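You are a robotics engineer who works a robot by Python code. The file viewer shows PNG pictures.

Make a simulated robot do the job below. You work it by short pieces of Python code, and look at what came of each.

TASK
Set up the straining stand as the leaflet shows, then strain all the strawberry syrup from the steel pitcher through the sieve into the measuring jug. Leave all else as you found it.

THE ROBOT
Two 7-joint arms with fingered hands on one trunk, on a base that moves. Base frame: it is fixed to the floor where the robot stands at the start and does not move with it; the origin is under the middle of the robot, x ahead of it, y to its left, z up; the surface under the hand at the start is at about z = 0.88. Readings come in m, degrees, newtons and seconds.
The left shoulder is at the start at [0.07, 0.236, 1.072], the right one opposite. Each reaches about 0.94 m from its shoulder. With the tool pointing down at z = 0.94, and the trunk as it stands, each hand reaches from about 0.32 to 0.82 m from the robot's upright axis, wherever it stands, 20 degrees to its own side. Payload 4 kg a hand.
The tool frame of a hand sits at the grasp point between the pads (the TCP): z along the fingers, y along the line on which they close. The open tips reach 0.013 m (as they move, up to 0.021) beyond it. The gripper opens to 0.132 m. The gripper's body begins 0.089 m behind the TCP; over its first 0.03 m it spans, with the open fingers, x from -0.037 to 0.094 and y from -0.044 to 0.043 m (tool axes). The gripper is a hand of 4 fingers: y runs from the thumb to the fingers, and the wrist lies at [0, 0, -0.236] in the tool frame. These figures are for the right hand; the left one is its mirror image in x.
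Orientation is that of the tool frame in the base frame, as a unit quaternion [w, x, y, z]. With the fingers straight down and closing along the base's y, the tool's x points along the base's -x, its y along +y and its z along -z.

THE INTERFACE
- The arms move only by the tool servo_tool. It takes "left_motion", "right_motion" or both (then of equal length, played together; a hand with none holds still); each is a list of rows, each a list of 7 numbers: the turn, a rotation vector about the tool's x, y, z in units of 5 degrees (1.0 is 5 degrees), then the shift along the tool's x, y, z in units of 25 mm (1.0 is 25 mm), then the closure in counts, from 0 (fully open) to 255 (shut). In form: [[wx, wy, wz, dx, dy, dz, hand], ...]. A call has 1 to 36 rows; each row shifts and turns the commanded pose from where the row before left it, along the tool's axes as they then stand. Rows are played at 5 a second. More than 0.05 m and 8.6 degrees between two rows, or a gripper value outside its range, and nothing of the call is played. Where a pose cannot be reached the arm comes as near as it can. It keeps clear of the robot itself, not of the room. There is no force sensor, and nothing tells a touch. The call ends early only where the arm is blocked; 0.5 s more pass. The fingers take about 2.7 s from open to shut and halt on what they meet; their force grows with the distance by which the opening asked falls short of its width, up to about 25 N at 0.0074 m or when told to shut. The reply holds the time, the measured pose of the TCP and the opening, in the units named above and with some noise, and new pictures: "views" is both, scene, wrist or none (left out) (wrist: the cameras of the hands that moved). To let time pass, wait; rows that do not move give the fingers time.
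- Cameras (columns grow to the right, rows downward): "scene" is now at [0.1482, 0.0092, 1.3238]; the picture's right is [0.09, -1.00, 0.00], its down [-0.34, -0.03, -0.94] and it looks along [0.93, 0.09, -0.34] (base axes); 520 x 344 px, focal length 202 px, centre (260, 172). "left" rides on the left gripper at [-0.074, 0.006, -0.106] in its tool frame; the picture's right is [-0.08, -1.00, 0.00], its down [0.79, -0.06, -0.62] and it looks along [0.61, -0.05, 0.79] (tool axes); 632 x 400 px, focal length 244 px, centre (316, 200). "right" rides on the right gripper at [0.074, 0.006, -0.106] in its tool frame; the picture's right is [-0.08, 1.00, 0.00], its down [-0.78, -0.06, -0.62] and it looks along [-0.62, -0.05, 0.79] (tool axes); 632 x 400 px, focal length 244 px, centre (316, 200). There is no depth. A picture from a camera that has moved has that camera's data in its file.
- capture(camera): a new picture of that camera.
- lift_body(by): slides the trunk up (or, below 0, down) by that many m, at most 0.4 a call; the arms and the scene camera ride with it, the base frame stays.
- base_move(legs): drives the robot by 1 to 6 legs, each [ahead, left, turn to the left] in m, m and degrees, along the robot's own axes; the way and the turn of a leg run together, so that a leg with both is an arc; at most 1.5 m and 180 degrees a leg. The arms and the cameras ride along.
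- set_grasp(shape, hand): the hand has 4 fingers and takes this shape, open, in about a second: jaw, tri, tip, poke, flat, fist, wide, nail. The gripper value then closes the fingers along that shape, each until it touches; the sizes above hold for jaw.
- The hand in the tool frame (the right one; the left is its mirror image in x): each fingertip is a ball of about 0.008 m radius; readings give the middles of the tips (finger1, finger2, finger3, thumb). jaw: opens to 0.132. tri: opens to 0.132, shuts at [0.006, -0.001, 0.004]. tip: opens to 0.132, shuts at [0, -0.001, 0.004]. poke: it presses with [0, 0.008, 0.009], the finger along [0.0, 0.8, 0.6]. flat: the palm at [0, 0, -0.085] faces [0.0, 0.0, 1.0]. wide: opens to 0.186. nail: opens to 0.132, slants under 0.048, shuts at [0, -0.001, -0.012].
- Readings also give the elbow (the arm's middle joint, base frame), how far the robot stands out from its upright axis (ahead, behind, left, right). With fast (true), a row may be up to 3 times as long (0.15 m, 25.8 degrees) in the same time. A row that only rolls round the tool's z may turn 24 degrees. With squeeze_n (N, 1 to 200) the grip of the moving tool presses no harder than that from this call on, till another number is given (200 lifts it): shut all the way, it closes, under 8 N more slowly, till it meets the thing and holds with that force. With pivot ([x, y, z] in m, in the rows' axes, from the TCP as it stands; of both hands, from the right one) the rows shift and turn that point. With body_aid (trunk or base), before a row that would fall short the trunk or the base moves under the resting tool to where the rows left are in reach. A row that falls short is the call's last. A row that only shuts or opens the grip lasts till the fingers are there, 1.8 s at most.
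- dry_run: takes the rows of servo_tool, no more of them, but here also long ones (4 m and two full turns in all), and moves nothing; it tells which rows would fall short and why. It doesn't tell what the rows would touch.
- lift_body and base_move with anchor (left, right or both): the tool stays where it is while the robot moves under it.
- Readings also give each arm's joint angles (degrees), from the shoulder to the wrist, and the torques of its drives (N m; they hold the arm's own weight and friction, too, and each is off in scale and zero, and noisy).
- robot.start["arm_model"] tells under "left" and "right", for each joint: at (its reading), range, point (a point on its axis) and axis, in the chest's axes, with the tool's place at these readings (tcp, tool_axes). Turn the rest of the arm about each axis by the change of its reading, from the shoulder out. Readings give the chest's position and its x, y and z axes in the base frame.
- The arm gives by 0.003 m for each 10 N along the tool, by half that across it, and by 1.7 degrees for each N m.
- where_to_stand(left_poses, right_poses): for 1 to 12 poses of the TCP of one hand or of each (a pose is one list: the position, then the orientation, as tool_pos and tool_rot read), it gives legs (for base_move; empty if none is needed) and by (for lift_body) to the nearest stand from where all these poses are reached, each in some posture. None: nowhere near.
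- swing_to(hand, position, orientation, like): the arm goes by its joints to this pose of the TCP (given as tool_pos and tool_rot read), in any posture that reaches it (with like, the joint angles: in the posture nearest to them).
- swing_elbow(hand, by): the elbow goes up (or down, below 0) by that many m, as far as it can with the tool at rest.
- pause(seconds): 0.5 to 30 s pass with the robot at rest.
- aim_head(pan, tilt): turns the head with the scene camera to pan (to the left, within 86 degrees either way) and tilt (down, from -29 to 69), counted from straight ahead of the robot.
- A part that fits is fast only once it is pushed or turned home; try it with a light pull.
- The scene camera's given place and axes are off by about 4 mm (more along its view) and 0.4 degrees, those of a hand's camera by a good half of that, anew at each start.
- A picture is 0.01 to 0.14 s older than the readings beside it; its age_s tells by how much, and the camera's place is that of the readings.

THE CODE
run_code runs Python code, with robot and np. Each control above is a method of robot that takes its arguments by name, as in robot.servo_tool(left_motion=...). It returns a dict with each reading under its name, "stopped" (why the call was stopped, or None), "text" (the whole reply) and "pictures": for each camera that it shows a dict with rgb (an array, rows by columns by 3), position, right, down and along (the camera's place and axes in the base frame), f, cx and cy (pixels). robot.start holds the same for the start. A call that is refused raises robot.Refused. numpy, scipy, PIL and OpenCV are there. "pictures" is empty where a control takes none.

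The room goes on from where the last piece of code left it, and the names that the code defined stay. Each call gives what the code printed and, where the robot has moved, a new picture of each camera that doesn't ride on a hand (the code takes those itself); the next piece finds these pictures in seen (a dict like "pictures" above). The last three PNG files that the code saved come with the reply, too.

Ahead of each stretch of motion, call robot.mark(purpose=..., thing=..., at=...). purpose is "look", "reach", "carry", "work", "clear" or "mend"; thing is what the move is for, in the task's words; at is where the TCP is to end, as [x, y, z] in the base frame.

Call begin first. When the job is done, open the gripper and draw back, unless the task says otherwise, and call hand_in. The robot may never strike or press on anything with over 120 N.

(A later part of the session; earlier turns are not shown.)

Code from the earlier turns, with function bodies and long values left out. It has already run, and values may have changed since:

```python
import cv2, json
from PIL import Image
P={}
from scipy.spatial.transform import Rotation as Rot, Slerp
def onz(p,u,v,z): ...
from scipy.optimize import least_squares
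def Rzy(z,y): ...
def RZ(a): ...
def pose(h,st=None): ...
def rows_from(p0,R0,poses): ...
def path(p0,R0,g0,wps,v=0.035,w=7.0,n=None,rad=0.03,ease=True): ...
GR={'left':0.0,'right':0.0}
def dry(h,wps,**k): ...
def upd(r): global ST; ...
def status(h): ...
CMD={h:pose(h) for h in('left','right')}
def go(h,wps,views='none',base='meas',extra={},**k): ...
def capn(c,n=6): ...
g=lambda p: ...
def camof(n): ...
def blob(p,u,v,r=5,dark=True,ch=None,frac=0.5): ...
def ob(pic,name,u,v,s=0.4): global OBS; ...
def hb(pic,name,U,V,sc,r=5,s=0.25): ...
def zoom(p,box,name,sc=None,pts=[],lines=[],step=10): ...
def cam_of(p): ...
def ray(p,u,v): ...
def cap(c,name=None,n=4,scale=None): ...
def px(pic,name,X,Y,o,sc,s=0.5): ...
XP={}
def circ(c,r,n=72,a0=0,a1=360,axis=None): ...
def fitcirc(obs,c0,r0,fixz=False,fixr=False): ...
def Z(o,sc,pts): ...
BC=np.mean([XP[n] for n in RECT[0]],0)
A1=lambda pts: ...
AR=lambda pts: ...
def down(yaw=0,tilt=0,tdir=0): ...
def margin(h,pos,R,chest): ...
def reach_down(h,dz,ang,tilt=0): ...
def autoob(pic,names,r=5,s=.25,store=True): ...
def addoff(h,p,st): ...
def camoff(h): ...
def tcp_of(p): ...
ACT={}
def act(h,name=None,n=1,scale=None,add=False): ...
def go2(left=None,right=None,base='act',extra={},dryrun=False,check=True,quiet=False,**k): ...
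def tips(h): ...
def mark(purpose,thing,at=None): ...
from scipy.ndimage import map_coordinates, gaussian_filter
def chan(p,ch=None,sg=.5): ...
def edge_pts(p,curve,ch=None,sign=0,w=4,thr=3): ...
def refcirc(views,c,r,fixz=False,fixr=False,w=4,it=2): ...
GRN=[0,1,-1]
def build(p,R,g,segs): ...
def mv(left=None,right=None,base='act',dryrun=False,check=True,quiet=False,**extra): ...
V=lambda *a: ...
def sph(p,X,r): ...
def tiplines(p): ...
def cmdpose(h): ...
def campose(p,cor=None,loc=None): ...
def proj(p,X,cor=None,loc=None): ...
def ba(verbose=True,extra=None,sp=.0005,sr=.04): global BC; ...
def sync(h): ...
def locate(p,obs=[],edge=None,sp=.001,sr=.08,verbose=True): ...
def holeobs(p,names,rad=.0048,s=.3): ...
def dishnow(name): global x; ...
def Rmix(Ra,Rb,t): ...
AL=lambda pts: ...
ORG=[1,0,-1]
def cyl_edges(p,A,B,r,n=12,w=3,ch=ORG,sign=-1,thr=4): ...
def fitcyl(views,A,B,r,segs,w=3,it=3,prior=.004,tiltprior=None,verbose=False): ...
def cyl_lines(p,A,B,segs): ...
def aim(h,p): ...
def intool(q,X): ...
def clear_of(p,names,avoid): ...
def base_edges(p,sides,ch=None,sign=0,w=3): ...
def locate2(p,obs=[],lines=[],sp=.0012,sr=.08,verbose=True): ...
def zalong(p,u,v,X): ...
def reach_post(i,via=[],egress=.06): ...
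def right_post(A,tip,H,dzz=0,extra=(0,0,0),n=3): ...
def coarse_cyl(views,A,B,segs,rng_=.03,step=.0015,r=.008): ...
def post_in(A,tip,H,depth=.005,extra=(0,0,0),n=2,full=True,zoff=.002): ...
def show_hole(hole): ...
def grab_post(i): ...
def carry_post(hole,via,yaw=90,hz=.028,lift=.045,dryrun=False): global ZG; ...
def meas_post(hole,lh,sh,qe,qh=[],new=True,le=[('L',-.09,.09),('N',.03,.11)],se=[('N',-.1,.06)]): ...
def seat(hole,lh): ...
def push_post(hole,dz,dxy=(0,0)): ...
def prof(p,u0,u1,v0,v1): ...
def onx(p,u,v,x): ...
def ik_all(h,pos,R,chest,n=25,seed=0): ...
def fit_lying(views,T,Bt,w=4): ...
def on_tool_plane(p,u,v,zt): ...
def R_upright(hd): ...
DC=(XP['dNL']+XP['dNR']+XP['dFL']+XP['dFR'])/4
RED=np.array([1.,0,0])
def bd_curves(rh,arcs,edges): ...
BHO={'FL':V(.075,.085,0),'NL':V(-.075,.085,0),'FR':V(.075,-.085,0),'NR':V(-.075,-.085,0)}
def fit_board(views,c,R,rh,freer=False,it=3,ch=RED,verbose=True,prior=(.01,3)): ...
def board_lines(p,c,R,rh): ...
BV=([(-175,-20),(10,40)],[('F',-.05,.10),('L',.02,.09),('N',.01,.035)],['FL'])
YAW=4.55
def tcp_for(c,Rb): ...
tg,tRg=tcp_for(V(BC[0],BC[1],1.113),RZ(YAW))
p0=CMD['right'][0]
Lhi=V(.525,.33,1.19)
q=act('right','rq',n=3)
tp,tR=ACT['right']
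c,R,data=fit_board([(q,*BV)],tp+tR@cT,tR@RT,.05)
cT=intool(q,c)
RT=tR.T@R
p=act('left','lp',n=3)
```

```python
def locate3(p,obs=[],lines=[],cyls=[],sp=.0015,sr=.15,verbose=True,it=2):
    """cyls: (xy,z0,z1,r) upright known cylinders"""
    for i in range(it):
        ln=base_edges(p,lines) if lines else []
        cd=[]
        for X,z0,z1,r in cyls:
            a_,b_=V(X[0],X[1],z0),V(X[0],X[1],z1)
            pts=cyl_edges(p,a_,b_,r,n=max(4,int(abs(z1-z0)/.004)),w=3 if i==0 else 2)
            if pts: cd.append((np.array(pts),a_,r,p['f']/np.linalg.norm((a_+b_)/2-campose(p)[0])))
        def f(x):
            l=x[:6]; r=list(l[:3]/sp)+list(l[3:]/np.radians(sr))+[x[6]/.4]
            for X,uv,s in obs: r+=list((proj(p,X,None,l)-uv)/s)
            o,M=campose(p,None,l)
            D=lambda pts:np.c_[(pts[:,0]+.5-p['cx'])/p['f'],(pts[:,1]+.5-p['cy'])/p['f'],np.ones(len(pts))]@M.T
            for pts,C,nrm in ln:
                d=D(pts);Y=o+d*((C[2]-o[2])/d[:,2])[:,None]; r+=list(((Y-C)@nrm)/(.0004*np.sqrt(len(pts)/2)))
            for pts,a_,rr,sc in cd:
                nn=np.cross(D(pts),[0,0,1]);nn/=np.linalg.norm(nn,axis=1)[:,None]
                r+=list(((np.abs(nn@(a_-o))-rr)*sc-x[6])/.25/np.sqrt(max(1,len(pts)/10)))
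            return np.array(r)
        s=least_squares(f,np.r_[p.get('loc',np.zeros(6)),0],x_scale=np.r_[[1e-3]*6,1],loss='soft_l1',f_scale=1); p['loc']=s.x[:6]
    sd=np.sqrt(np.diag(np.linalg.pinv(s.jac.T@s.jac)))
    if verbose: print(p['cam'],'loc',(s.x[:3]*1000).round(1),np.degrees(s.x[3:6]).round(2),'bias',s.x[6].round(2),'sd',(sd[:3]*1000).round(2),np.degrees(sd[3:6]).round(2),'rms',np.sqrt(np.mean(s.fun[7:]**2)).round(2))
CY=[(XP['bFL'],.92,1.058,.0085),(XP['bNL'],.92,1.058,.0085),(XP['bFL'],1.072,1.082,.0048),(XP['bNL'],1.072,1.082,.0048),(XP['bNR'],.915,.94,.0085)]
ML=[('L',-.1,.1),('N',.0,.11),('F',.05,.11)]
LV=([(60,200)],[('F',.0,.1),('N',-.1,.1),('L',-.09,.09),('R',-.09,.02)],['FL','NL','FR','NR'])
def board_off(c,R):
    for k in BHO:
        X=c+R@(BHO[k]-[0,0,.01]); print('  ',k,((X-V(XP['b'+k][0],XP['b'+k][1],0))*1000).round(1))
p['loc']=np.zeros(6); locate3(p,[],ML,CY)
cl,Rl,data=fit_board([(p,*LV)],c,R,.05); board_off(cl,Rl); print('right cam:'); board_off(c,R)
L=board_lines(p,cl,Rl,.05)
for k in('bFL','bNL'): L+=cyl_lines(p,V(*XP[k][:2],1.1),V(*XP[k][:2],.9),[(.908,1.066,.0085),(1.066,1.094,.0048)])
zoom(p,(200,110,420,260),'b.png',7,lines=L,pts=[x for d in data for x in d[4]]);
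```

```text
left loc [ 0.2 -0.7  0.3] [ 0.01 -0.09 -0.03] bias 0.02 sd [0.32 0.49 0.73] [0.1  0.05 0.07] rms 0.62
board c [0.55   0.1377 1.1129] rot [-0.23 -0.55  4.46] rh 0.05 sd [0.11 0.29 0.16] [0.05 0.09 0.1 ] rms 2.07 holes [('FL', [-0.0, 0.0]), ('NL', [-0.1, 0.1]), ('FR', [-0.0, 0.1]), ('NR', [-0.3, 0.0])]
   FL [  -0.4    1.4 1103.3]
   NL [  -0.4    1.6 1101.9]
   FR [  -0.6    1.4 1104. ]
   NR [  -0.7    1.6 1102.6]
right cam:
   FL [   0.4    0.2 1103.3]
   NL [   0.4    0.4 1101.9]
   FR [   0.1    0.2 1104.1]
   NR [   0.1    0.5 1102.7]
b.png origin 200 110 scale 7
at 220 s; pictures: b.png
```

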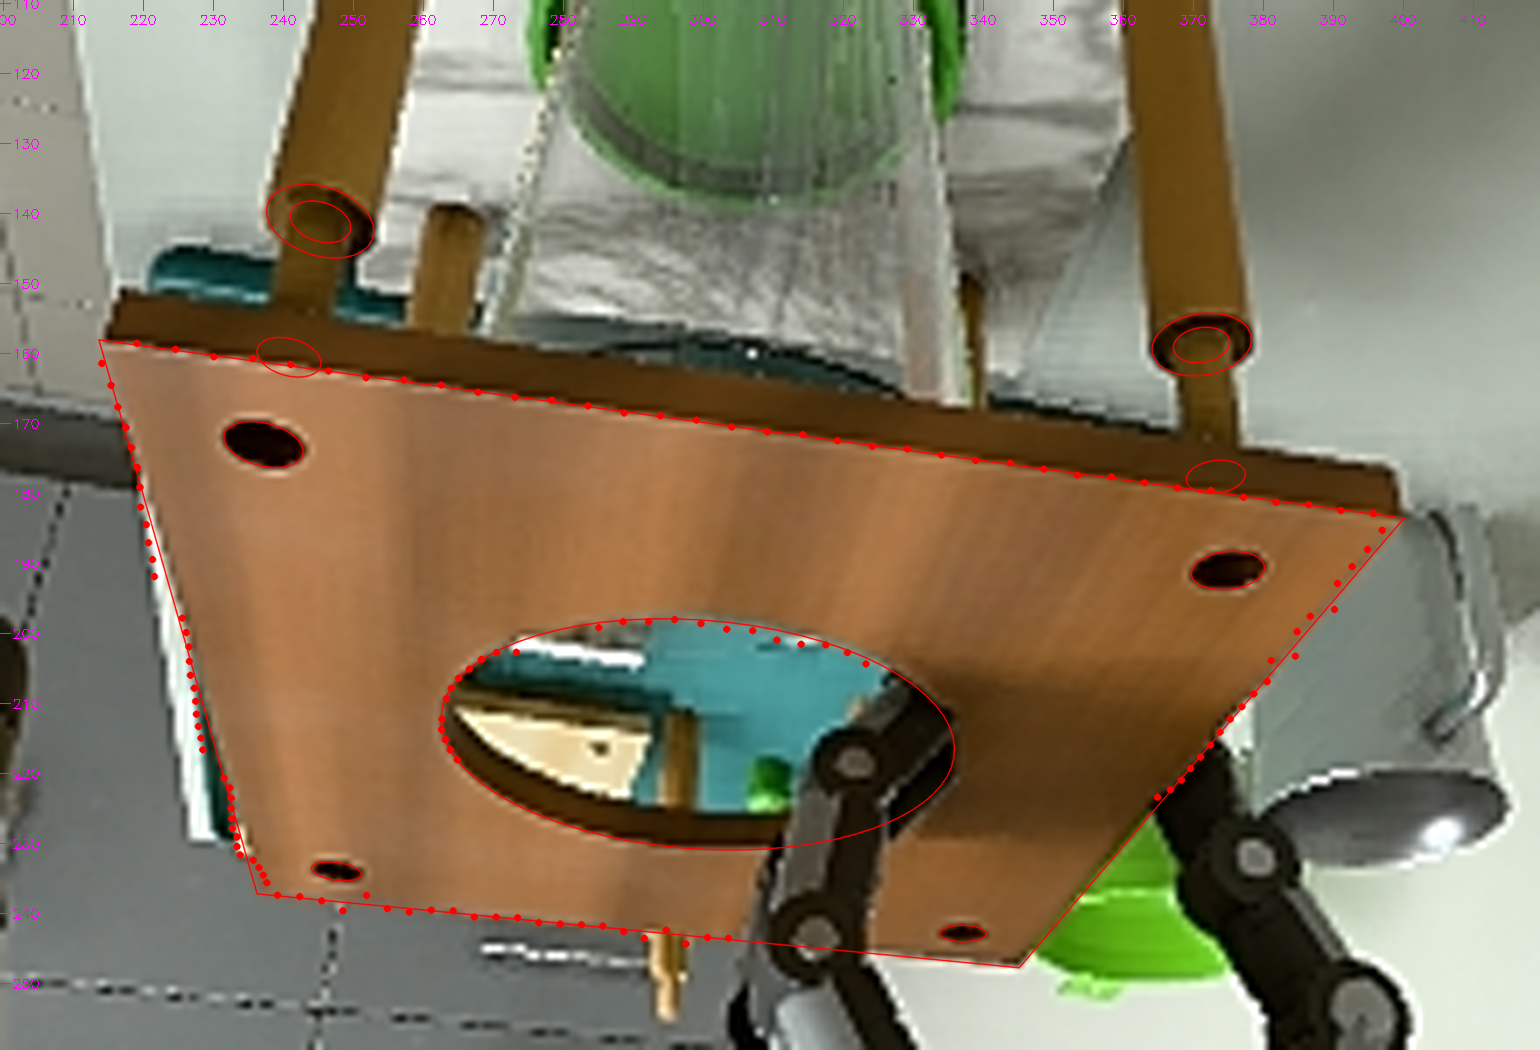

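```python
def board_step(cm,Rm,ct,n=2,yaw=None,**k):
    """move so that the board, measured at cm,Rm, comes to ct, level"""
    Q=RZ(YAW if yaw is None else yaw)@Rm.T; tp=ACT['right'][0]; d=np.array(ct)+Q@(tp-cm)-tp
    print('shift',(d*1000).round(1),'turn',np.degrees(Rot.from_matrix(Q).as_rotvec()).round(2))
    p0,R0_=CMD['right']; mv(right=[([(p0+d,Q@R0_)],dict(n=n))],base='cmd',**k)
def board_meas(rh=.05,name='b.png',cy=None,lv=None):
    global c,R,cT,RT,cl,Rl,q,p
    q=act('right','rq',n=3); q['loc']=np.zeros(6); tp,tR=ACT['right']; tips('right')
    c,R,data=fit_board([(q,*BV)],tp+tR@cT,tR@RT,rh); cT=intool(q,c); RT=tR.T@R; print('in tool',cT)
    p=act('left','lp',n=4); p['loc']=np.zeros(6); locate3(p,[],ML,cy or CY)
    cl,Rl,data=fit_board([(p,*(lv or LV))],c,R,rh); board_off(cl,Rl); print('right cam:'); board_off(c,R)
    u=proj(p,cl); zoom(p,(u[0]-105,u[1]-95,u[0]+115,u[1]+45),name,7);
LV=([(80,200)],[('L',-.09,.09),('R',-.09,.0)],['FL','NL','FR','NR'])
CY=[(XP['bFL'],.92,1.058,.0085),(XP['bNL'],.92,1.058,.0085),(XP['bNR'],.915,.93,.0085)]
mark('carry','dark board',ACT['right'][0]-[0,0,.037])
board_step(cl*.8+c*.2,Rl,V(BC[0],BC[1],1.1065))
board_meas()
```

```text
shift [ 0.5 -1.2 -7.1] turn [0.21 0.56 0.09]
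right 2 rows t=220.5 at [0.6196 0.1406 1.1096] err [-1.  -1.2  3.1] mm [-0.21 -0.35 -0.08] open 0.044
   q [120.0, -0.1, -118.2, 78.2, -69.0, 37.2, -17.7] tq [22.95, 3.02, 7.31, -7.17, 0.07, 0.17, 0.02] elbow [0.4411, -0.0869, 1.4772]
right jaw open 0.044 [[0.0225, 0.0323, 0.0045], [0.0001, 0.0253, 0.0046], [-0.0227, 0.0309, 0.0045], [-0.0001, -0.0313, 0.0034]]
board c [0.5495 0.1349 1.1083] rot [-0.26 -0.4   4.5 ] rh 0.05 sd [0.05 0.07 0.08] [0.06 0.05 0.07] rms 2.0 holes [('FL', [-0.1, -0.1])]
in tool [-0.0003  0.0702  0.0042]
left loc [ 0.1 -0.6  0.2] [-0.01 -0.08 -0.01] bias 0.01 sd [0.44 0.62 0.73] [0.12 0.08 0.07] rms 0.57
board c [0.5499 0.1365 1.1072] rot [-0.25 -0.29  4.6 ] rh 0.05 sd [0.1  0.32 0.2 ] [0.06 0.11 0.08] rms 1.53 holes [('FL', [0.0, 0.1]), ('NL', [0.0, 0.1]), ('FR', [0.0, 0.2]), ('NR', [-0.0, 0.1])]
   FL [  -0.7    0.3 1097.1]
   NL [  -0.7    0.1 1096.4]
   FR [  -0.6    0.4 1097.9]
   NR [  -0.6    0.2 1097.2]
right cam:
   FL [  -1.    -1.4 1098.4]
   NL [  -1.    -1.3 1097.4]
   FR [  -1.1   -1.4 1099.2]
   NR [  -1.1   -1.3 1098.2]
b.png origin 194 118 scale 7
at 220 s; pictures: scene, b.png
```

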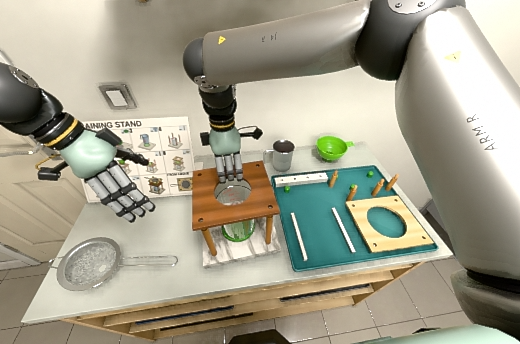

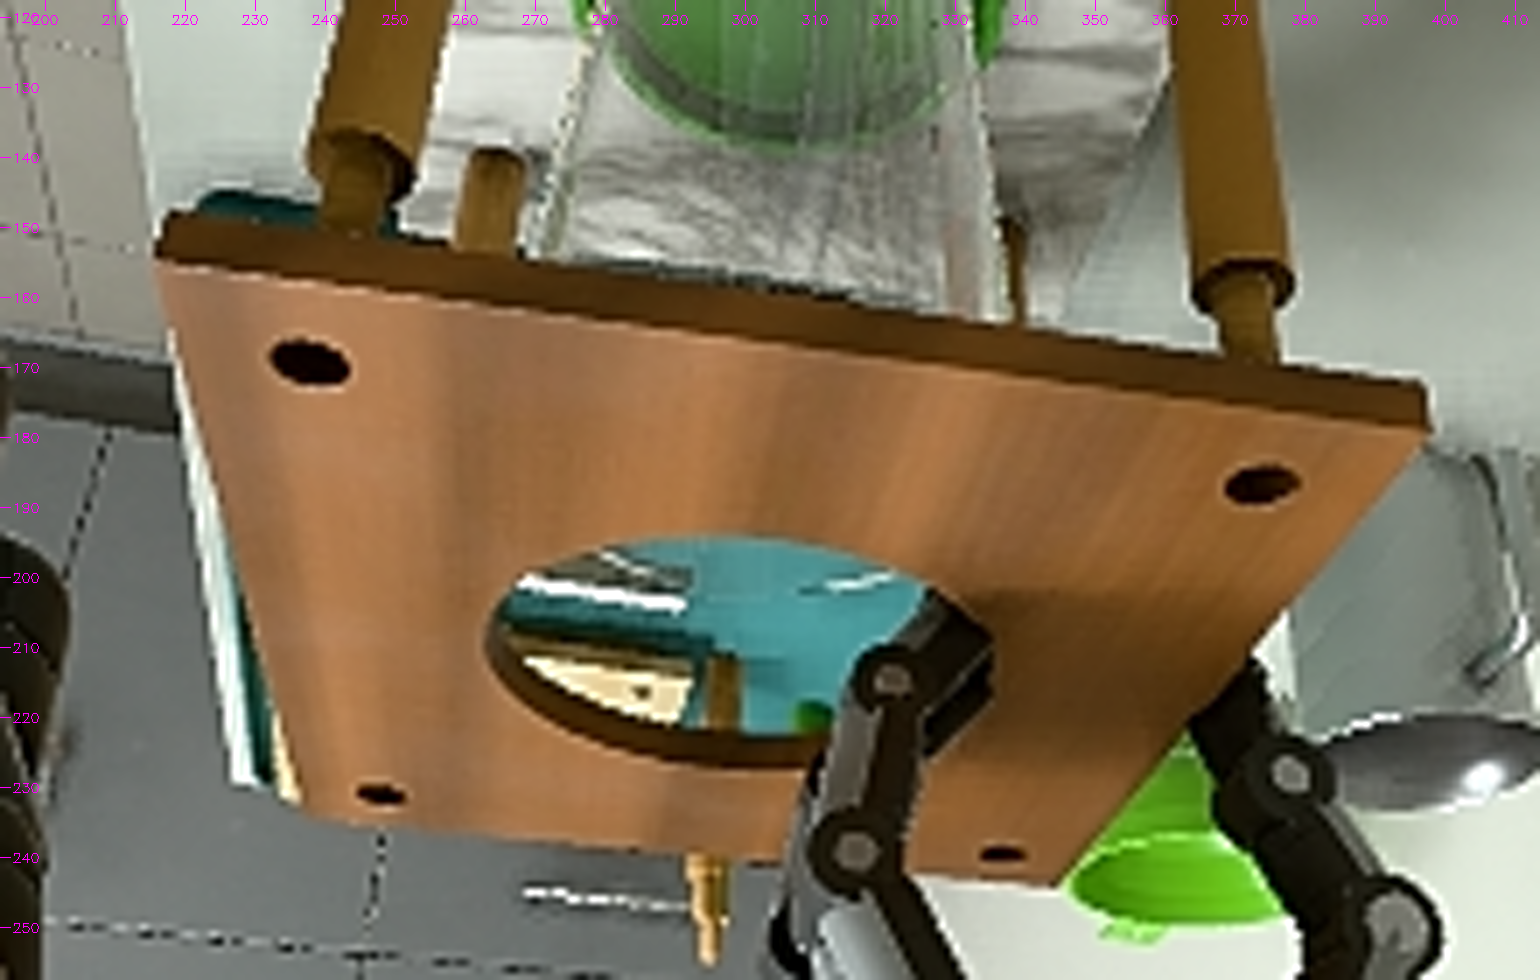

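```python
p0,R0_=CMD['right']
mv(right=[([(p0+[.0009,0,-.002],)],dict(n=1)),([(p0+[.0009,0,-.009],)],dict(n=3,ease=False))],base='cmd')
board_meas()
```

```text
right 4 rows t=221.5 at [0.6218 0.1404 1.0983] err [ 0.4 -1.4  0.7] mm [-0.18 -0.31 -0.02] open 0.044
   q [118.9, -0.2, -118.6, 78.0, -68.4, 36.3, -17.7] tq [23.15, 2.98, 7.69, -6.81, 0.12, 0.02, 0.18] elbow [0.4429, -0.0874, 1.4686]
right jaw open 0.044 [[0.0225, 0.0323, 0.0045], [0.0001, 0.0253, 0.0046], [-0.0227, 0.0309, 0.0045], [-0.0001, -0.0313, 0.0034]]
board c [0.5518 0.1345 1.097 ] rot [-0.19 -0.32  4.56] rh 0.05 sd [0.05 0.07 0.08] [0.06 0.05 0.06] rms 1.56 holes [('FL', [0.0, -0.8])]
in tool [-0.0003  0.0702  0.0041]
left loc [-0.1 -0.6  0.1] [-0.01 -0.12 -0.03] bias 0.01 sd [0.47 0.62 0.73] [0.12 0.08 0.07] rms 0.57
board c [0.5514 0.1366 1.0978] rot [-0.04 -0.31  4.56] rh 0.05 sd [0.11 0.35 0.22] [0.06 0.1  0.1 ] rms 1.63 holes [('FL', [0.0, -0.1]), ('NL', [0.0, -0.5]), ('FR', [0.2, 0.0]), ('NR', [-0.0, -0.4])]
   FL [   0.8    0.4 1088.1]
   NL [   0.8    0.4 1087.3]
   FR [   0.9    0.5 1088.3]
   NR [   0.8    0.4 1087.5]
right cam:
   FL [   1.2   -1.7 1087.1]
   NL [   1.2   -1.7 1086.3]
   FR [   1.2   -1.6 1087.7]
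   NR [   1.2   -1.7 1086.9]
b.png origin 196 112 scale 7
at 222 s; pictures: scene, b.png
```

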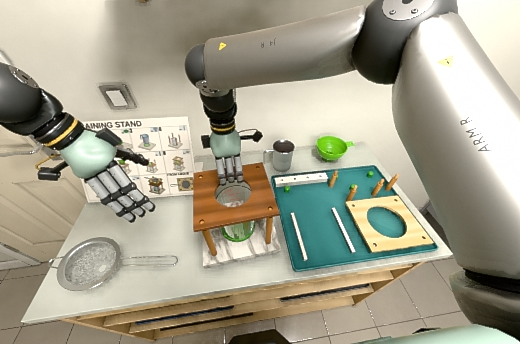

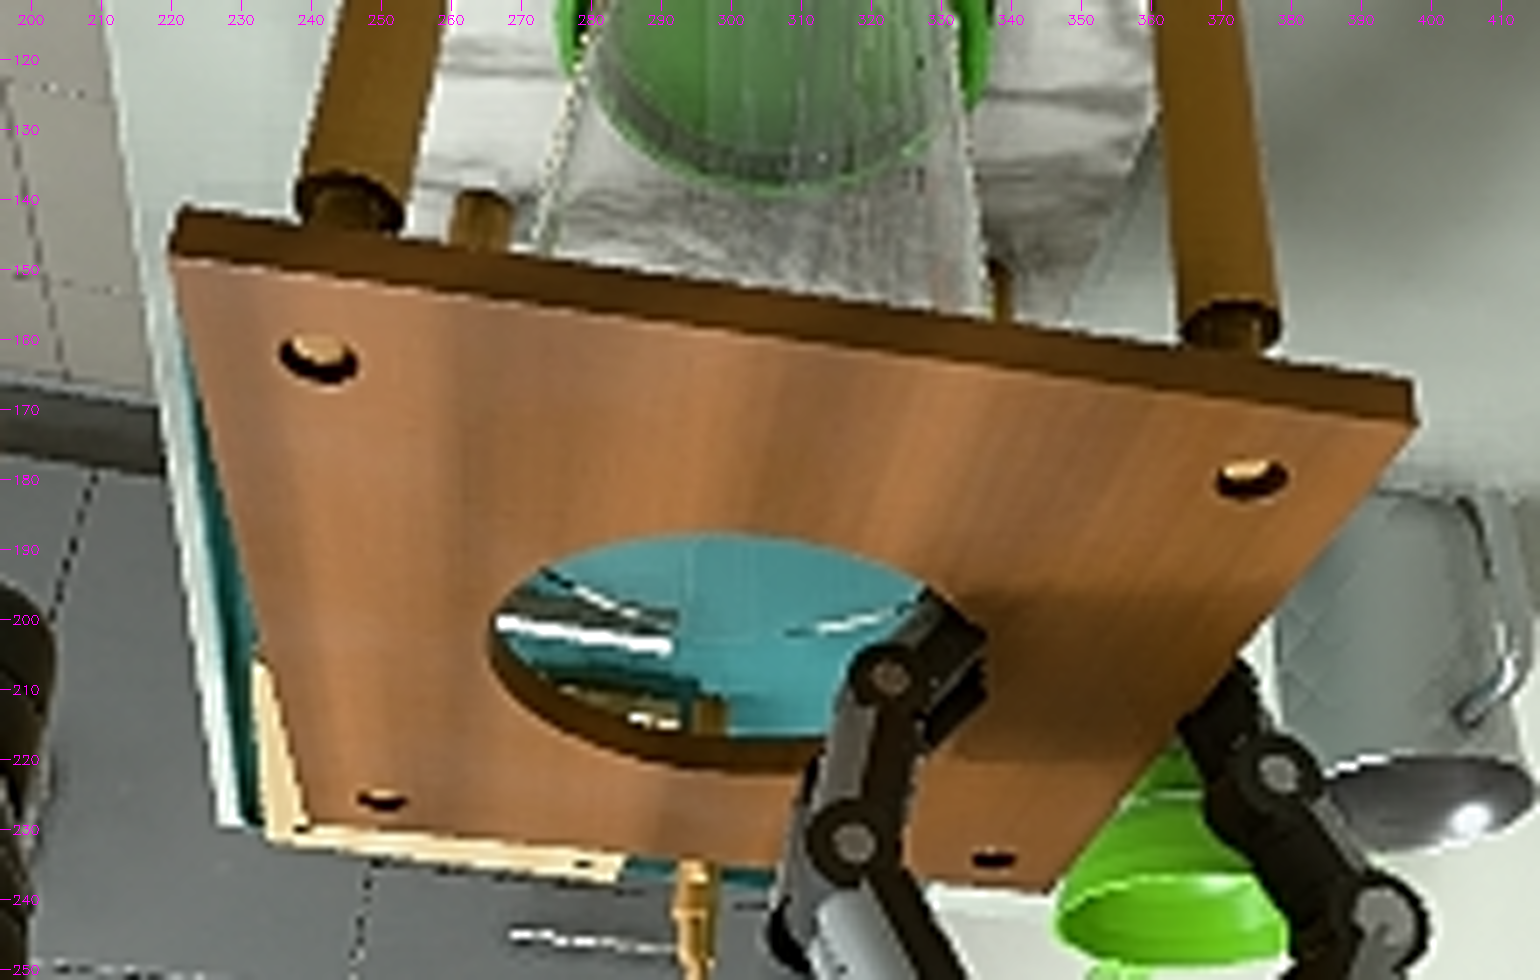

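```python
p0,R0_=CMD['right']
mv(right=[([(p0+[-.0005,0,-.0235],)],dict(n=5))],base='cmd'); tips('right')
q=act('right','rq',n=3); q['loc']=np.zeros(6); tp,tR=ACT['right']
BV0=([(-175,-20),(10,40)],[('F',-.05,.10),('L',.02,.06),('N',.01,.035)],[])
c,R,data=fit_board([(q,*BV0)],tp+tR@cT,tR@RT,.05); board_off(c,R)
p=act('left','lp',n=4); p['loc']=np.zeros(6); locate3(p,[],ML,[(XP['bFL'],.92,1.04,.0085),(XP['bNL'],.92,1.04,.0085)])
zoom(p,(200,110,420,250),'b.png',7,lines=board_lines(p,V(BC[0],BC[1],1.076),RZ(YAW),.05));
```

```text
right 5 rows t=222.9 at [0.6218 0.1416 1.0767] err [ 0.8 -0.2  2.7] mm [-0.08 -0.31 -0.1 ] open 0.044
   q [116.6, -0.2, -118.9, 78.4, -67.2, 33.9, -16.9] tq [20.51, 1.92, 6.77, -5.99, 0.32, 0.16, 0.05] elbow [0.451, -0.0863, 1.458]
right jaw open 0.044 [[0.0239, 0.0313, 0.0053], [0.0001, 0.0253, 0.0046], [-0.0229, 0.03, 0.0055], [-0.0001, -0.0313, 0.0034]]
board c [0.5521 0.1357 1.0761] rot [-0.06  0.04  4.61] rh 0.05 sd [0.06 0.08 0.08] [0.07 0.06 0.08] rms 1.64 holes []
   FL [   1.4   -0.5 1066. ]
   NL [   1.4   -0.6 1066.1]
   FR [   1.6   -0.4 1066.1]
   NR [   1.6   -0.6 1066.2]
left loc [ 0.1 -0.5 -0. ] [-0.02 -0.04 -0.06] bias 0.0 sd [0.69 0.66 0.74] [0.12 0.08 0.13] rms 0.58
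b.png origin 200 110 scale 7
at 223 s; pictures: scene, b.png
```

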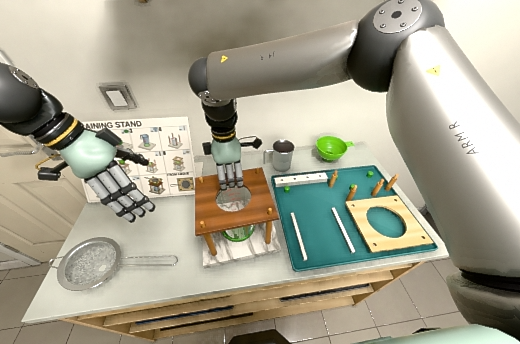

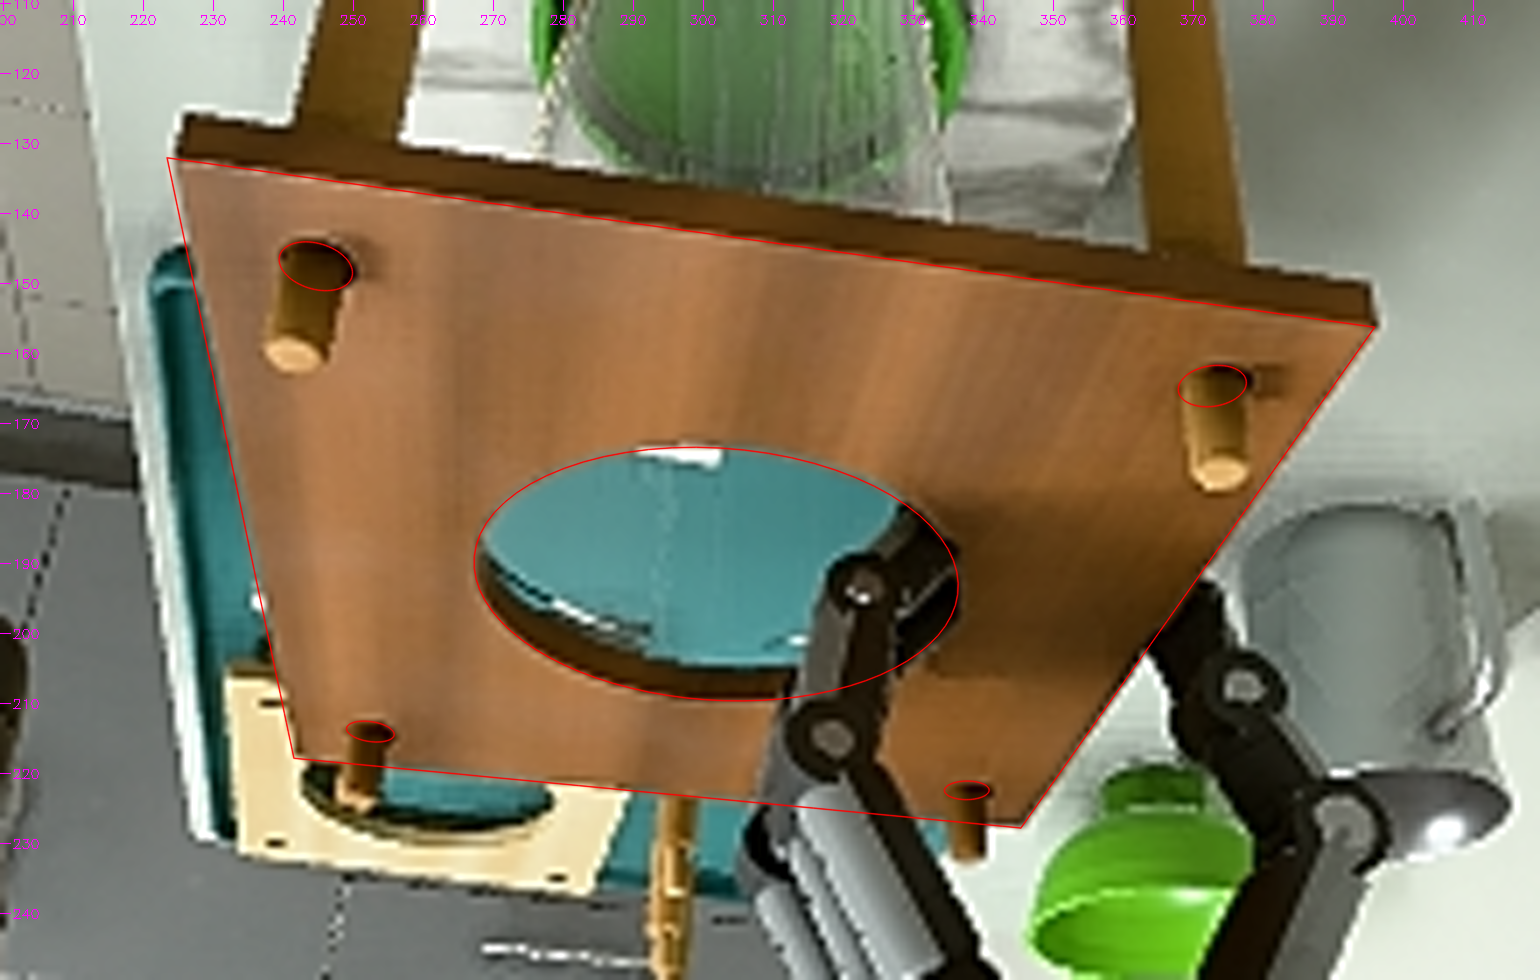

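```python
print([(j['range']) for j in robot.start['arm_model']['right']['joints']] if 'joints' in robot.start['arm_model']['right'] else robot.start['arm_model']['right'])
print(list(P.keys()))
FC=V(.858,-.3077,.966)
p=P['lp']; s=cap('scene','sc',n=6)
u=proj(p,FC); a1=zoom(p,(u[0]-35,u[1]-38,u[0]+35,u[1]+22),None,12)
u=proj(s,FC); a2=zoom(s,(u[0]-35,u[1]-25,u[0]+35,u[1]+35),None,12)
Image.fromarray(np.hstack([a1,a2])).save('a.png')
```

```text
{'at': [147.62, 12.3, -137.78, 75.01, -83.72, 60.17, 40.93], 'range': [[-66.0, 170.0], [-23.0, 147.0], [-147.0, 147.0], [2.0, 144.0], [-84.0, 84.0], [-115.0, 115.0], [-172.0, 172.0]], 'point': [[0.0665, -0.1626, 0.0004], [0.0665, -0.2358, 0.0004], [0.1207, -0.2581, 0.0866], [0.2693, -0.2893, 0.2791], [0.5074, -0.1389, 0.2924], [0.5522, -0.1903, 0.2536], [0.5525, -0.1903, 0.1986]], 'axis': [[0.0, -1.0, -0.0003], [0.8463, 0.0002, -0.5327], [0.5205, -0.2133, 0.8268], [-0.4847, 0.7234, 0.4917], [0.3209, -0.3759, 0.8693], [0.7558, 0.6548, 0.0041], [0.0055, 0.0, -1.0]], 'slides': [False, False, False, False, False, False, False], 'tcp': [0.5535, -0.1903, 0.0172], 'tool_axes': [[-1.0, 0.0005, -0.0055], [0.0005, 1.0, 0.0], [0.0055, 0.0, -1.0]]}
['scene0', 'left0', 'right0', 'leaf', 'scene1', 'right1', 'scene2', 'scene3', 'scene4', 'right2', 'right3', 'right4', 'right5', 'right4b', 'right6', 'scene5', 'right6b', 'right7', 'right8', 'right9', 'right10', 'left2', 'right11', 'left3', 'right12', 'left4', 'right13', 'scene6', 'left5', 'left6', 'right14', 'right15', 'left7', 'right16', 'right17', 'left8', 'scene7', 'right18', 'left9', 'left10', 'rightp', 'rightg', 'rightm', 'leftm', 'scenem', 'scene8', 'right20', 'left11', 'scene9', 'scene10', 'right21', 'right22', 'scene11', 'right23', 'scene12', 'right24', 'right25', 'right26', 'right27', 'right28',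 'scene13', 'scene14', 'left12', 'scene15', 'left13', 'left14', 'left15', 'right29', 'scene16', 'right30', 'left16', 'rq', 'lp', 'sc', 'l1', 'l2']
at 223 s; pictures: a.png
```

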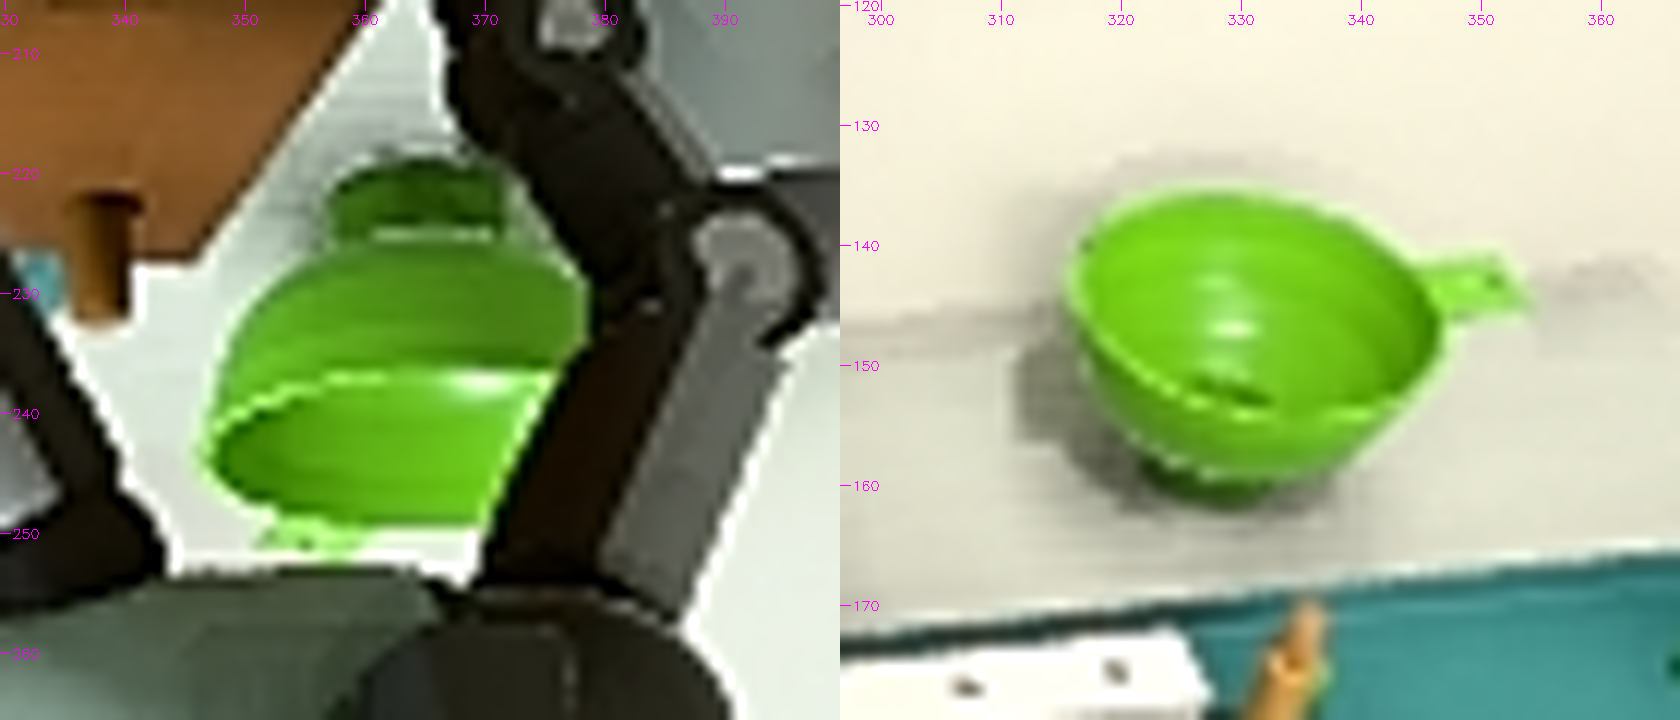

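```python
c_=[]
for k,pp in P.items():
    if 'cam' not in pp: continue
    try:
        o,M=campose(pp); d=(FC-[0,0,.03]-o)@M
    except Exception as e: continue
    if d[2]<=0: continue
    u=proj(pp,FC-[0,0,.03]); Hh,Ww=pp['rgb'].shape[:2]
    if 10<u[0]<Ww-10 and 10<u[1]<Hh-10:
        g=pp['rgb'][int(u[1]),int(u[0])].astype(int)
        if g[1]-g[2]>35 and g[1]>g[0]: c_.append((round(pp['f']/d[2]),k,u.round(),o.round(2)))
c_.sort(key=lambda x:-x[0]); 
for x in c_[:14]: print(x)
ims=[]
for sc_,k,u,o in c_[:6]:
    hw=sc_*.11; ims.append(cv2.resize(zoom(P[k],(u[0]-hw,u[1]-hw,u[0]+hw,u[1]+hw),None,8,lines=[proj(P[k],circ(FC,.0676))]),(550,550)))
Image.fromarray(np.vstack([np.hstack(ims[:3]),np.hstack(ims[3:6])])).save('a.png')
```

```text
(1393, 'rightg', array([136.,  12.]), array([ 0.73, -0.3 ,  1.16]))
(1183, 'right4b', array([108., 382.]), array([ 0.59, -0.16,  1.  ]))
(985, 'right5', array([137., 324.]), array([ 0.59, -0.16,  1.05]))
(580, 'right2', array([231., 275.]), array([ 0.51, -0.14,  1.19]))
(565, 'right0', array([261., 281.]), array([ 0.49, -0.18,  1.19]))
(565, 'right1', array([261., 281.]), array([ 0.49, -0.18,  1.19]))
(388, 'left5', array([254., 260.]), array([0.46, 0.2 , 1.11]))
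(382, 'left4', array([255., 254.]), array([0.46, 0.2 , 1.13]))
(305, 'left8', array([367., 284.]), array([0.5 , 0.46, 1.1 ]))
(305, 'left11', array([366., 284.]), array([0.5 , 0.46, 1.1 ]))
(302, 'l2', array([364., 284.]), array([0.5 , 0.47, 1.1 ]))
(301, 'leftm', array([364., 284.]), array([0.49, 0.47, 1.1 ]))
(301, 'l1', array([364., 284.]), array([0.49, 0.47, 1.1 ]))
(297, 'scene3', array([334.,  34.]), array([ 0.13, -0.  ,  1.27]))
at 223 s; pictures: a.png
```

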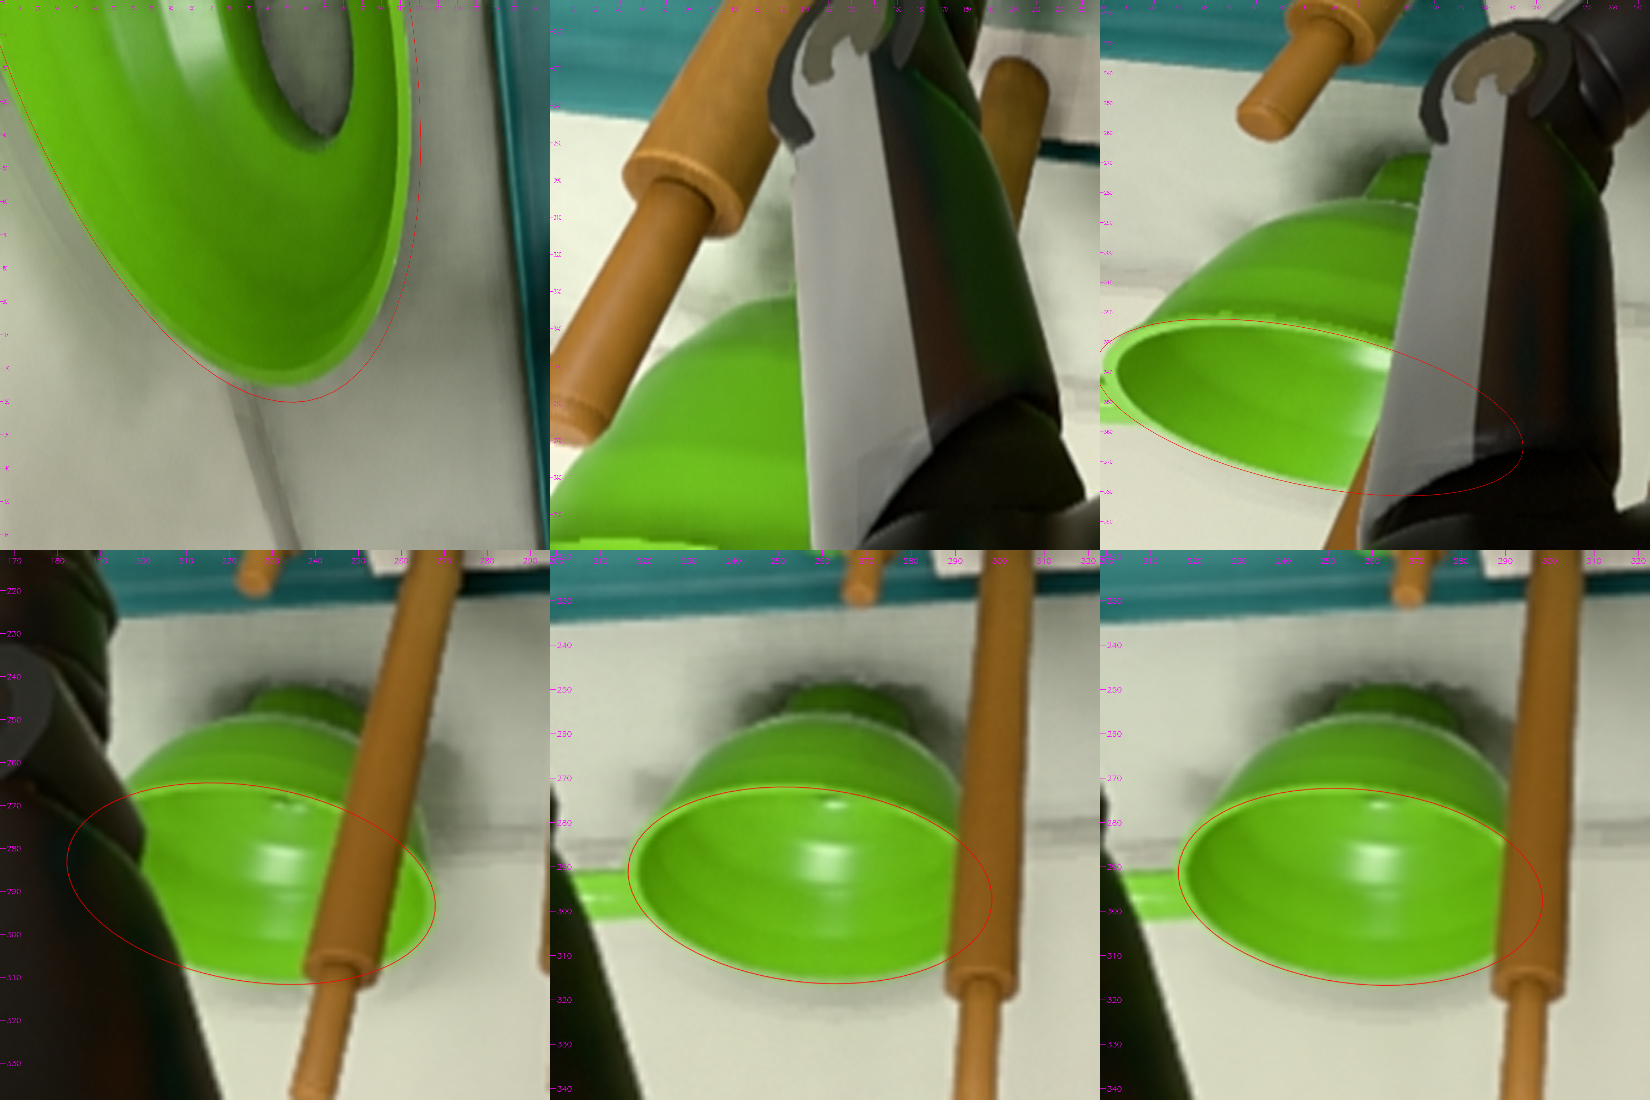

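```python
GCH=np.array([-.5,1,-.5])
x,e,obs=refcirc([(P['rightg'],[(70,200)],GCH,0),(P['right0'],[(-70,40)],GCH,0),(P['right5'],[(-60,-10)],GCH,0),(s,[(-60,100)],GCH,0),(P['left8'],[(150,200)],GCH,0)],FC,.0665,w=5,it=3)
print(x,e); FC=x[:3]; FR_=x[3]
def prof(pp,a0,a1):
    Gm=chan(pp,GCH,.4); out=[]
    for z in np.arange(.886,FC[2]+.0001,.004):
        rr=0
        for r_ in np.arange(.015,.072,.00025):
            u=proj(pp,circ(V(FC[0],FC[1],z),r_,60,a0,a1)); v=map_coordinates(Gm,[u[:,1],u[:,0]],order=1,mode='nearest')
            if v.min()<22: break
            rr=r_
        out.append(rr)
    return np.array(out)
zs=np.arange(.886,FC[2]+.0001,.004)
T=np.c_[zs,prof(P['right5'],-140,-90),prof(P['right0'],-200,-90),prof(P['left8'],110,200),prof(P['lp'],110,200)]
print(T.round(4))
```

```text
[ 0.8611 -0.3108  0.9638  0.0673] 0.4236571581241207
[[0.886  0.0265 0.0283 0.0268 0.0298]
 [0.89   0.0273 0.0298 0.0273 0.0303]
 [0.894  0.0278 0.032  0.0275 0.0308]
 [0.898  0.0288 0.0348 0.0273 0.0328]
 [0.902  0.0328 0.038  0.027  0.0363]
 [0.906  0.0378 0.0413 0.0275 0.041 ]
 [0.91   0.0413 0.0448 0.0278 0.046 ]
 [0.914  0.0448 0.0485 0.028  0.0503]
 [0.918  0.0483 0.0518 0.028  0.0543]
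 [0.922  0.0513 0.0543 0.0283 0.057 ]
 [0.926  0.0543 0.0568 0.0283 0.059 ]
 [0.93   0.0563 0.0583 0.0283 0.0608]
 [0.934  0.0575 0.0595 0.0283 0.062 ]
 [0.938  0.0588 0.0613 0.0285 0.0635]
 [0.942  0.06   0.063  0.0288 0.0653]
 [0.946  0.0613 0.064  0.0288 0.0663]
 [0.95   0.0623 0.065  0.029  0.068 ]
 [0.954  0.0628 0.0665 0.0293 0.0693]
 [0.958  0.064  0.0678 0.0293 0.07  ]
 [0.962  0.0663 0.069  0.029  0.0713]]
at 223 s; pictures: none, as the robot has not moved
```

```python
def rimpose(C,phi,opt,lean=17,r=.0625,dz=-.012):
    e=V(np.cos(np.radians(phi)),np.sin(np.radians(phi)),0)
    z=-e*np.sin(np.radians(lean))+V(0,0,-np.cos(np.radians(lean)))
    Rr=Rzy(z,e if opt=='A' else -e); return np.array(C)+e*r+[0,0,dz]-.0045*z,Rr
FD=V(BC[0],BC[1],1.121)
def carry_turn(C0,C1,phi0,dphi,opt,n=6):
    return [rimpose(C0+(C1-C0)*t,phi0+dphi*t,opt) for t in np.linspace(0,1,n+1)[1:]]
import re
def dry(h,segs,**k):
    ps=build(*CMD[h],GR[h],segs); r=robot.dry_run(**{h+'_motion':rows_from(*CMD[h],ps)})
    return len(ps),' | '.join(l for l in r['text'].split('\n') if 'fingertips' not in l)
for opt,phi,dphi in(('A',150,184.5),('A',165,184.5),('A',130,184.5),('A',200,-175.5),('A',180,-175.5),('B',180,184.5),('B',200,184.5),('B',160,-175.5)):
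    g,Rg=rimpose(FC,phi,opt); p0,R0_=CMD['right']
    w1=[(p0+[0,0,.06],R0_)]
    if opt=='B' and dphi>0: w1+=[(V(.7,-.1,1.13),down(10))]
    segs=[(w1+[(g+[0,0,.08],Rg),(g,Rg),(g+[0,0,.1],Rg)],dict(v=.07,w=20,ease=False)),(carry_turn(FC+[0,0,.1],FD+[0,0,.12],phi,dphi,opt)+[rimpose(FD,phi+dphi,opt)],dict(v=.07,w=16,ease=False))]
    try: print(opt,phi,dphi,dry('right',segs))
    except Exception as e: print(opt,phi,e)
```

```text
A 150 184.5 (25, 'every row is in reach')
A 165 184.5 (25, 'every row is in reach')
A 130 184.5 (25, 'every row is in reach')
A 200 -175.5 (24, "right hand would fall short: row 20, 21, 22, 23, 24 (row 20: the arm would meet the robot's body; short by 0.036 m and 14.0 degrees; the last pose is in reach with the trunk moved by 0.05 m; with body_aid the robot looks for a place from which the rows are in reach)")
A 180 -175.5 (24, 'right hand would fall short: row 18, 19, 20, 21, 22, 23, 24 (row 18: joint 3, 5 at its end (1 is at the shoulder); short by 0.011 m and 4.0 degrees; another posture of the arm reaches the last pose; with body_aid the robot looks for a place from which the rows are in reach)')
B 180 184.5 (27, 'right hand would fall short: row 25 (row 25: joint 3 at its end (1 is at the shoulder); short by 0.057 m and 16.0 degrees; another posture of the arm reaches the last pose; with body_aid the robot looks for a place from which the rows are in reach)')
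B 200 184.5 (26, 'right hand would fall short: row 20, 21, 22, 23, 24, 25, 26 (row 20: joint 3 at its end (1 is at the shoulder); short by 0.052 m and 16.0 degrees; the last pose is in reach with the trunk moved by 0.05 m; with body_aid the robot looks for a place from which the rows are in reach)')
B 160 -175.5 (25, 'right hand would fall short: row 8, 9, 10, 11, 12, 13, 14, 18, 19, 20, 21, 22, 23, 24 (row 8: joint 3, 7 at its end (1 is at the shoulder); short by 0.013 m and 5.0 degrees; another posture of the arm reaches the last pose; with body_aid the robot looks for a place from which the rows are in reach)')
at 223 s; pictures: scene
```

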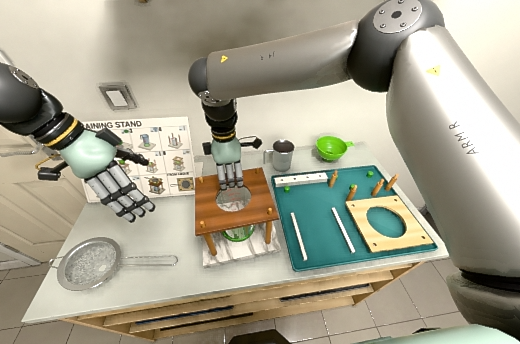

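```python
PHI=160
g,Rg=rimpose(FC,PHI,'A'); p0,R0_=CMD['right']
mark('clear','dark board',p0+[0,0,.055])
mv(right=[([(p0+[0,0,.0015],None,122)],dict(n=1)),122,([(p0+[0,0,.055],)],dict(n=2,ease=False))],base='cmd',squeeze_n=200)
pre=g-.05*Rg[:,2]
mark('reach','funnel',pre)
mv(right=[([(V(.70,-.1,1.125),Rmix(R0_,Rg,.5),150),(g-.10*Rg[:,2],Rg,175),(pre,Rg,175)],dict(v=.04,rad=.05))],base='cmd')
q=act('right','rq',n=3); s=cap('scene','sc',n=3)
zoom(q,(0,0,632,400),'a.png',2,lines=[proj(q,circ(FC,.0673)),proj(q,circ(V(FC[0],FC[1],.884),.026))]);
```

```text
right 4 rows t=224.1 at [0.6206 0.1438 1.1303] err [-0.3  1.9  1.3] mm [-0.15 -0.18  0.02] open 0.0651
   q [121.7, -0.8, -117.7, 76.2, -71.1, 39.7, -19.7] tq [22.73, 2.53, 6.43, -7.07, 0.03, 0.16, 0.03] elbow [0.4363, -0.0812, 1.488]
right 15 rows t=228.2 at [ 0.7858 -0.2851  1.0043] err [-1.6 -1.1  0.3] mm [ 0.02 -0.32  0.09] open 0.0418
   q [105.0, 37.1, -125.7, 63.4, -58.9, 9.5, -40.3] tq [25.12, -1.18, 7.82, -4.66, 0.35, -0.28, 0.14] elbow [0.4223, -0.3035, 1.3756]
a.png origin 0 0 scale 2
at 228 s; pictures: scene, a.png
```

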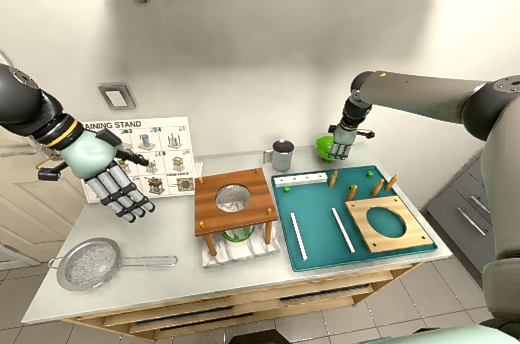

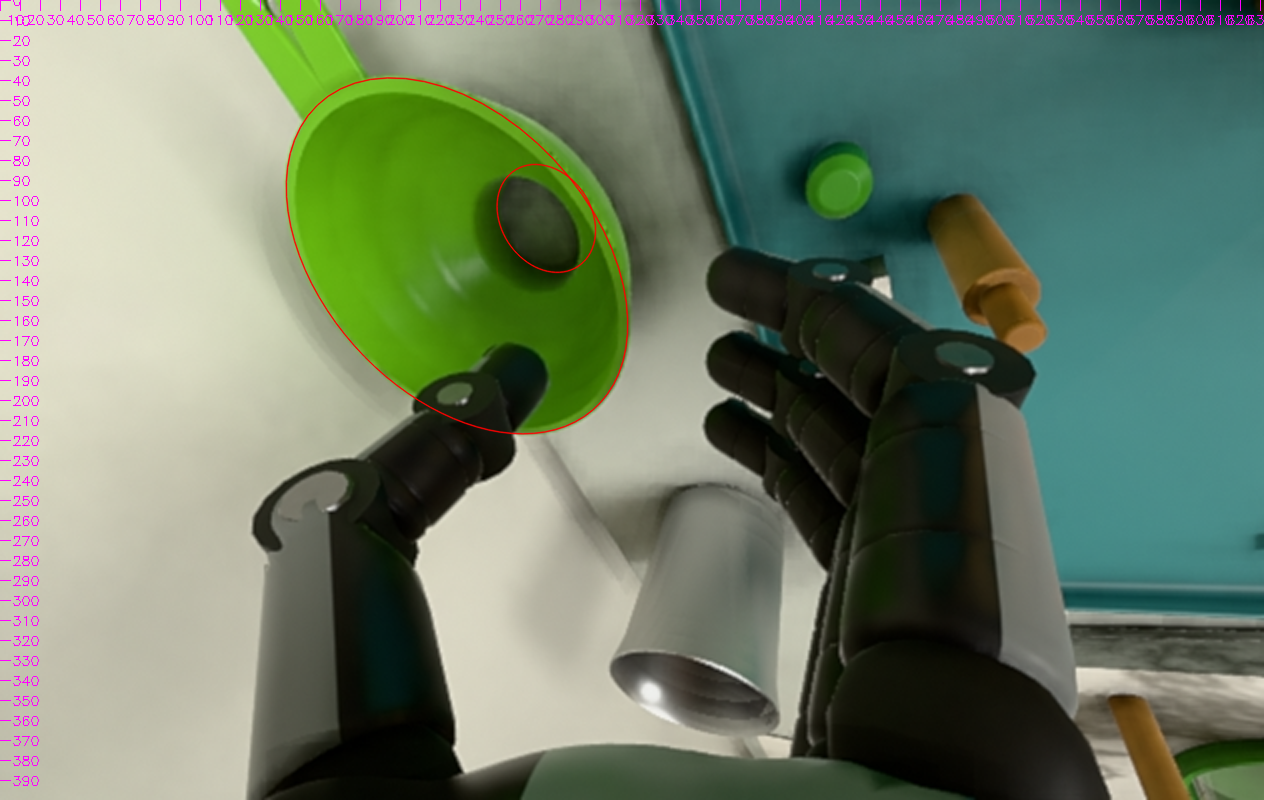

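```python
P['funpre']=q
x,e,obs=refcirc([(q,[(-70,120),(170,190)],GCH,0)],FC,.0673,fixr=True,w=3); print(x,e)
e1=[onz(q,*uv,x[2]) for uv in((152,60),(111,0))]; e2=[onz(q,*uv,x[2]) for uv in((184,39),(162,0))]
print(e1,e2,[np.degrees(np.arctan2(*(e_[1]-e_[0])[[1,0]])) for e_ in(e1,e2)], np.degrees(np.arctan2(*((e1[1]+e2[1])/2-x[:3])[[1,0]])))
FCq=x[:3]
g,Rg=rimpose(FCq,PHI,'A',r=.0615,dz=-.0125)
mark('reach','funnel',g)
mv(right=[([(aim('right',g),Rg,195)],dict(n=4))],base='cmd')
q=act('right','rq',n=3)
zoom(q,(0,0,632,400),'a.png',2,lines=[proj(q,circ(FCq,.0673))]); tips('right')
```

```text
[ 0.8602 -0.3111  0.9645  0.0673] 0.28246575854437306
[array([ 0.8732, -0.3766,  0.9645]), array([ 0.8733, -0.4086,  0.9645])] [array([ 0.8419, -0.3755,  0.9645]), array([ 0.8411, -0.394 ,  0.9645])] [np.float64(-89.86047148264852), np.float64(-92.41158450456187)] -91.90589396624378
right 4 rows t=229.4 at [ 0.8026 -0.2879  0.9571] err [-0.2  0.6  1.1] mm [ 0.12 -0.21  0.08] open 0.031
   q [98.3, 33.2, -126.1, 54.7, -54.5, 11.1, -42.1] tq [25.66, -0.5, 6.66, -5.04, 0.42, -0.3, 0.14] elbow [0.4359, -0.2851, 1.3435]
a.png origin 0 0 scale 2
right jaw open 0.031 [[0.0236, 0.0232, 0.0044], [-0.0005, 0.0239, 0.0052], [-0.0224, 0.0228, 0.0046], [-0.0001, -0.0238, 0.0028]]
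at 229 s; pictures: scene, a.png
```

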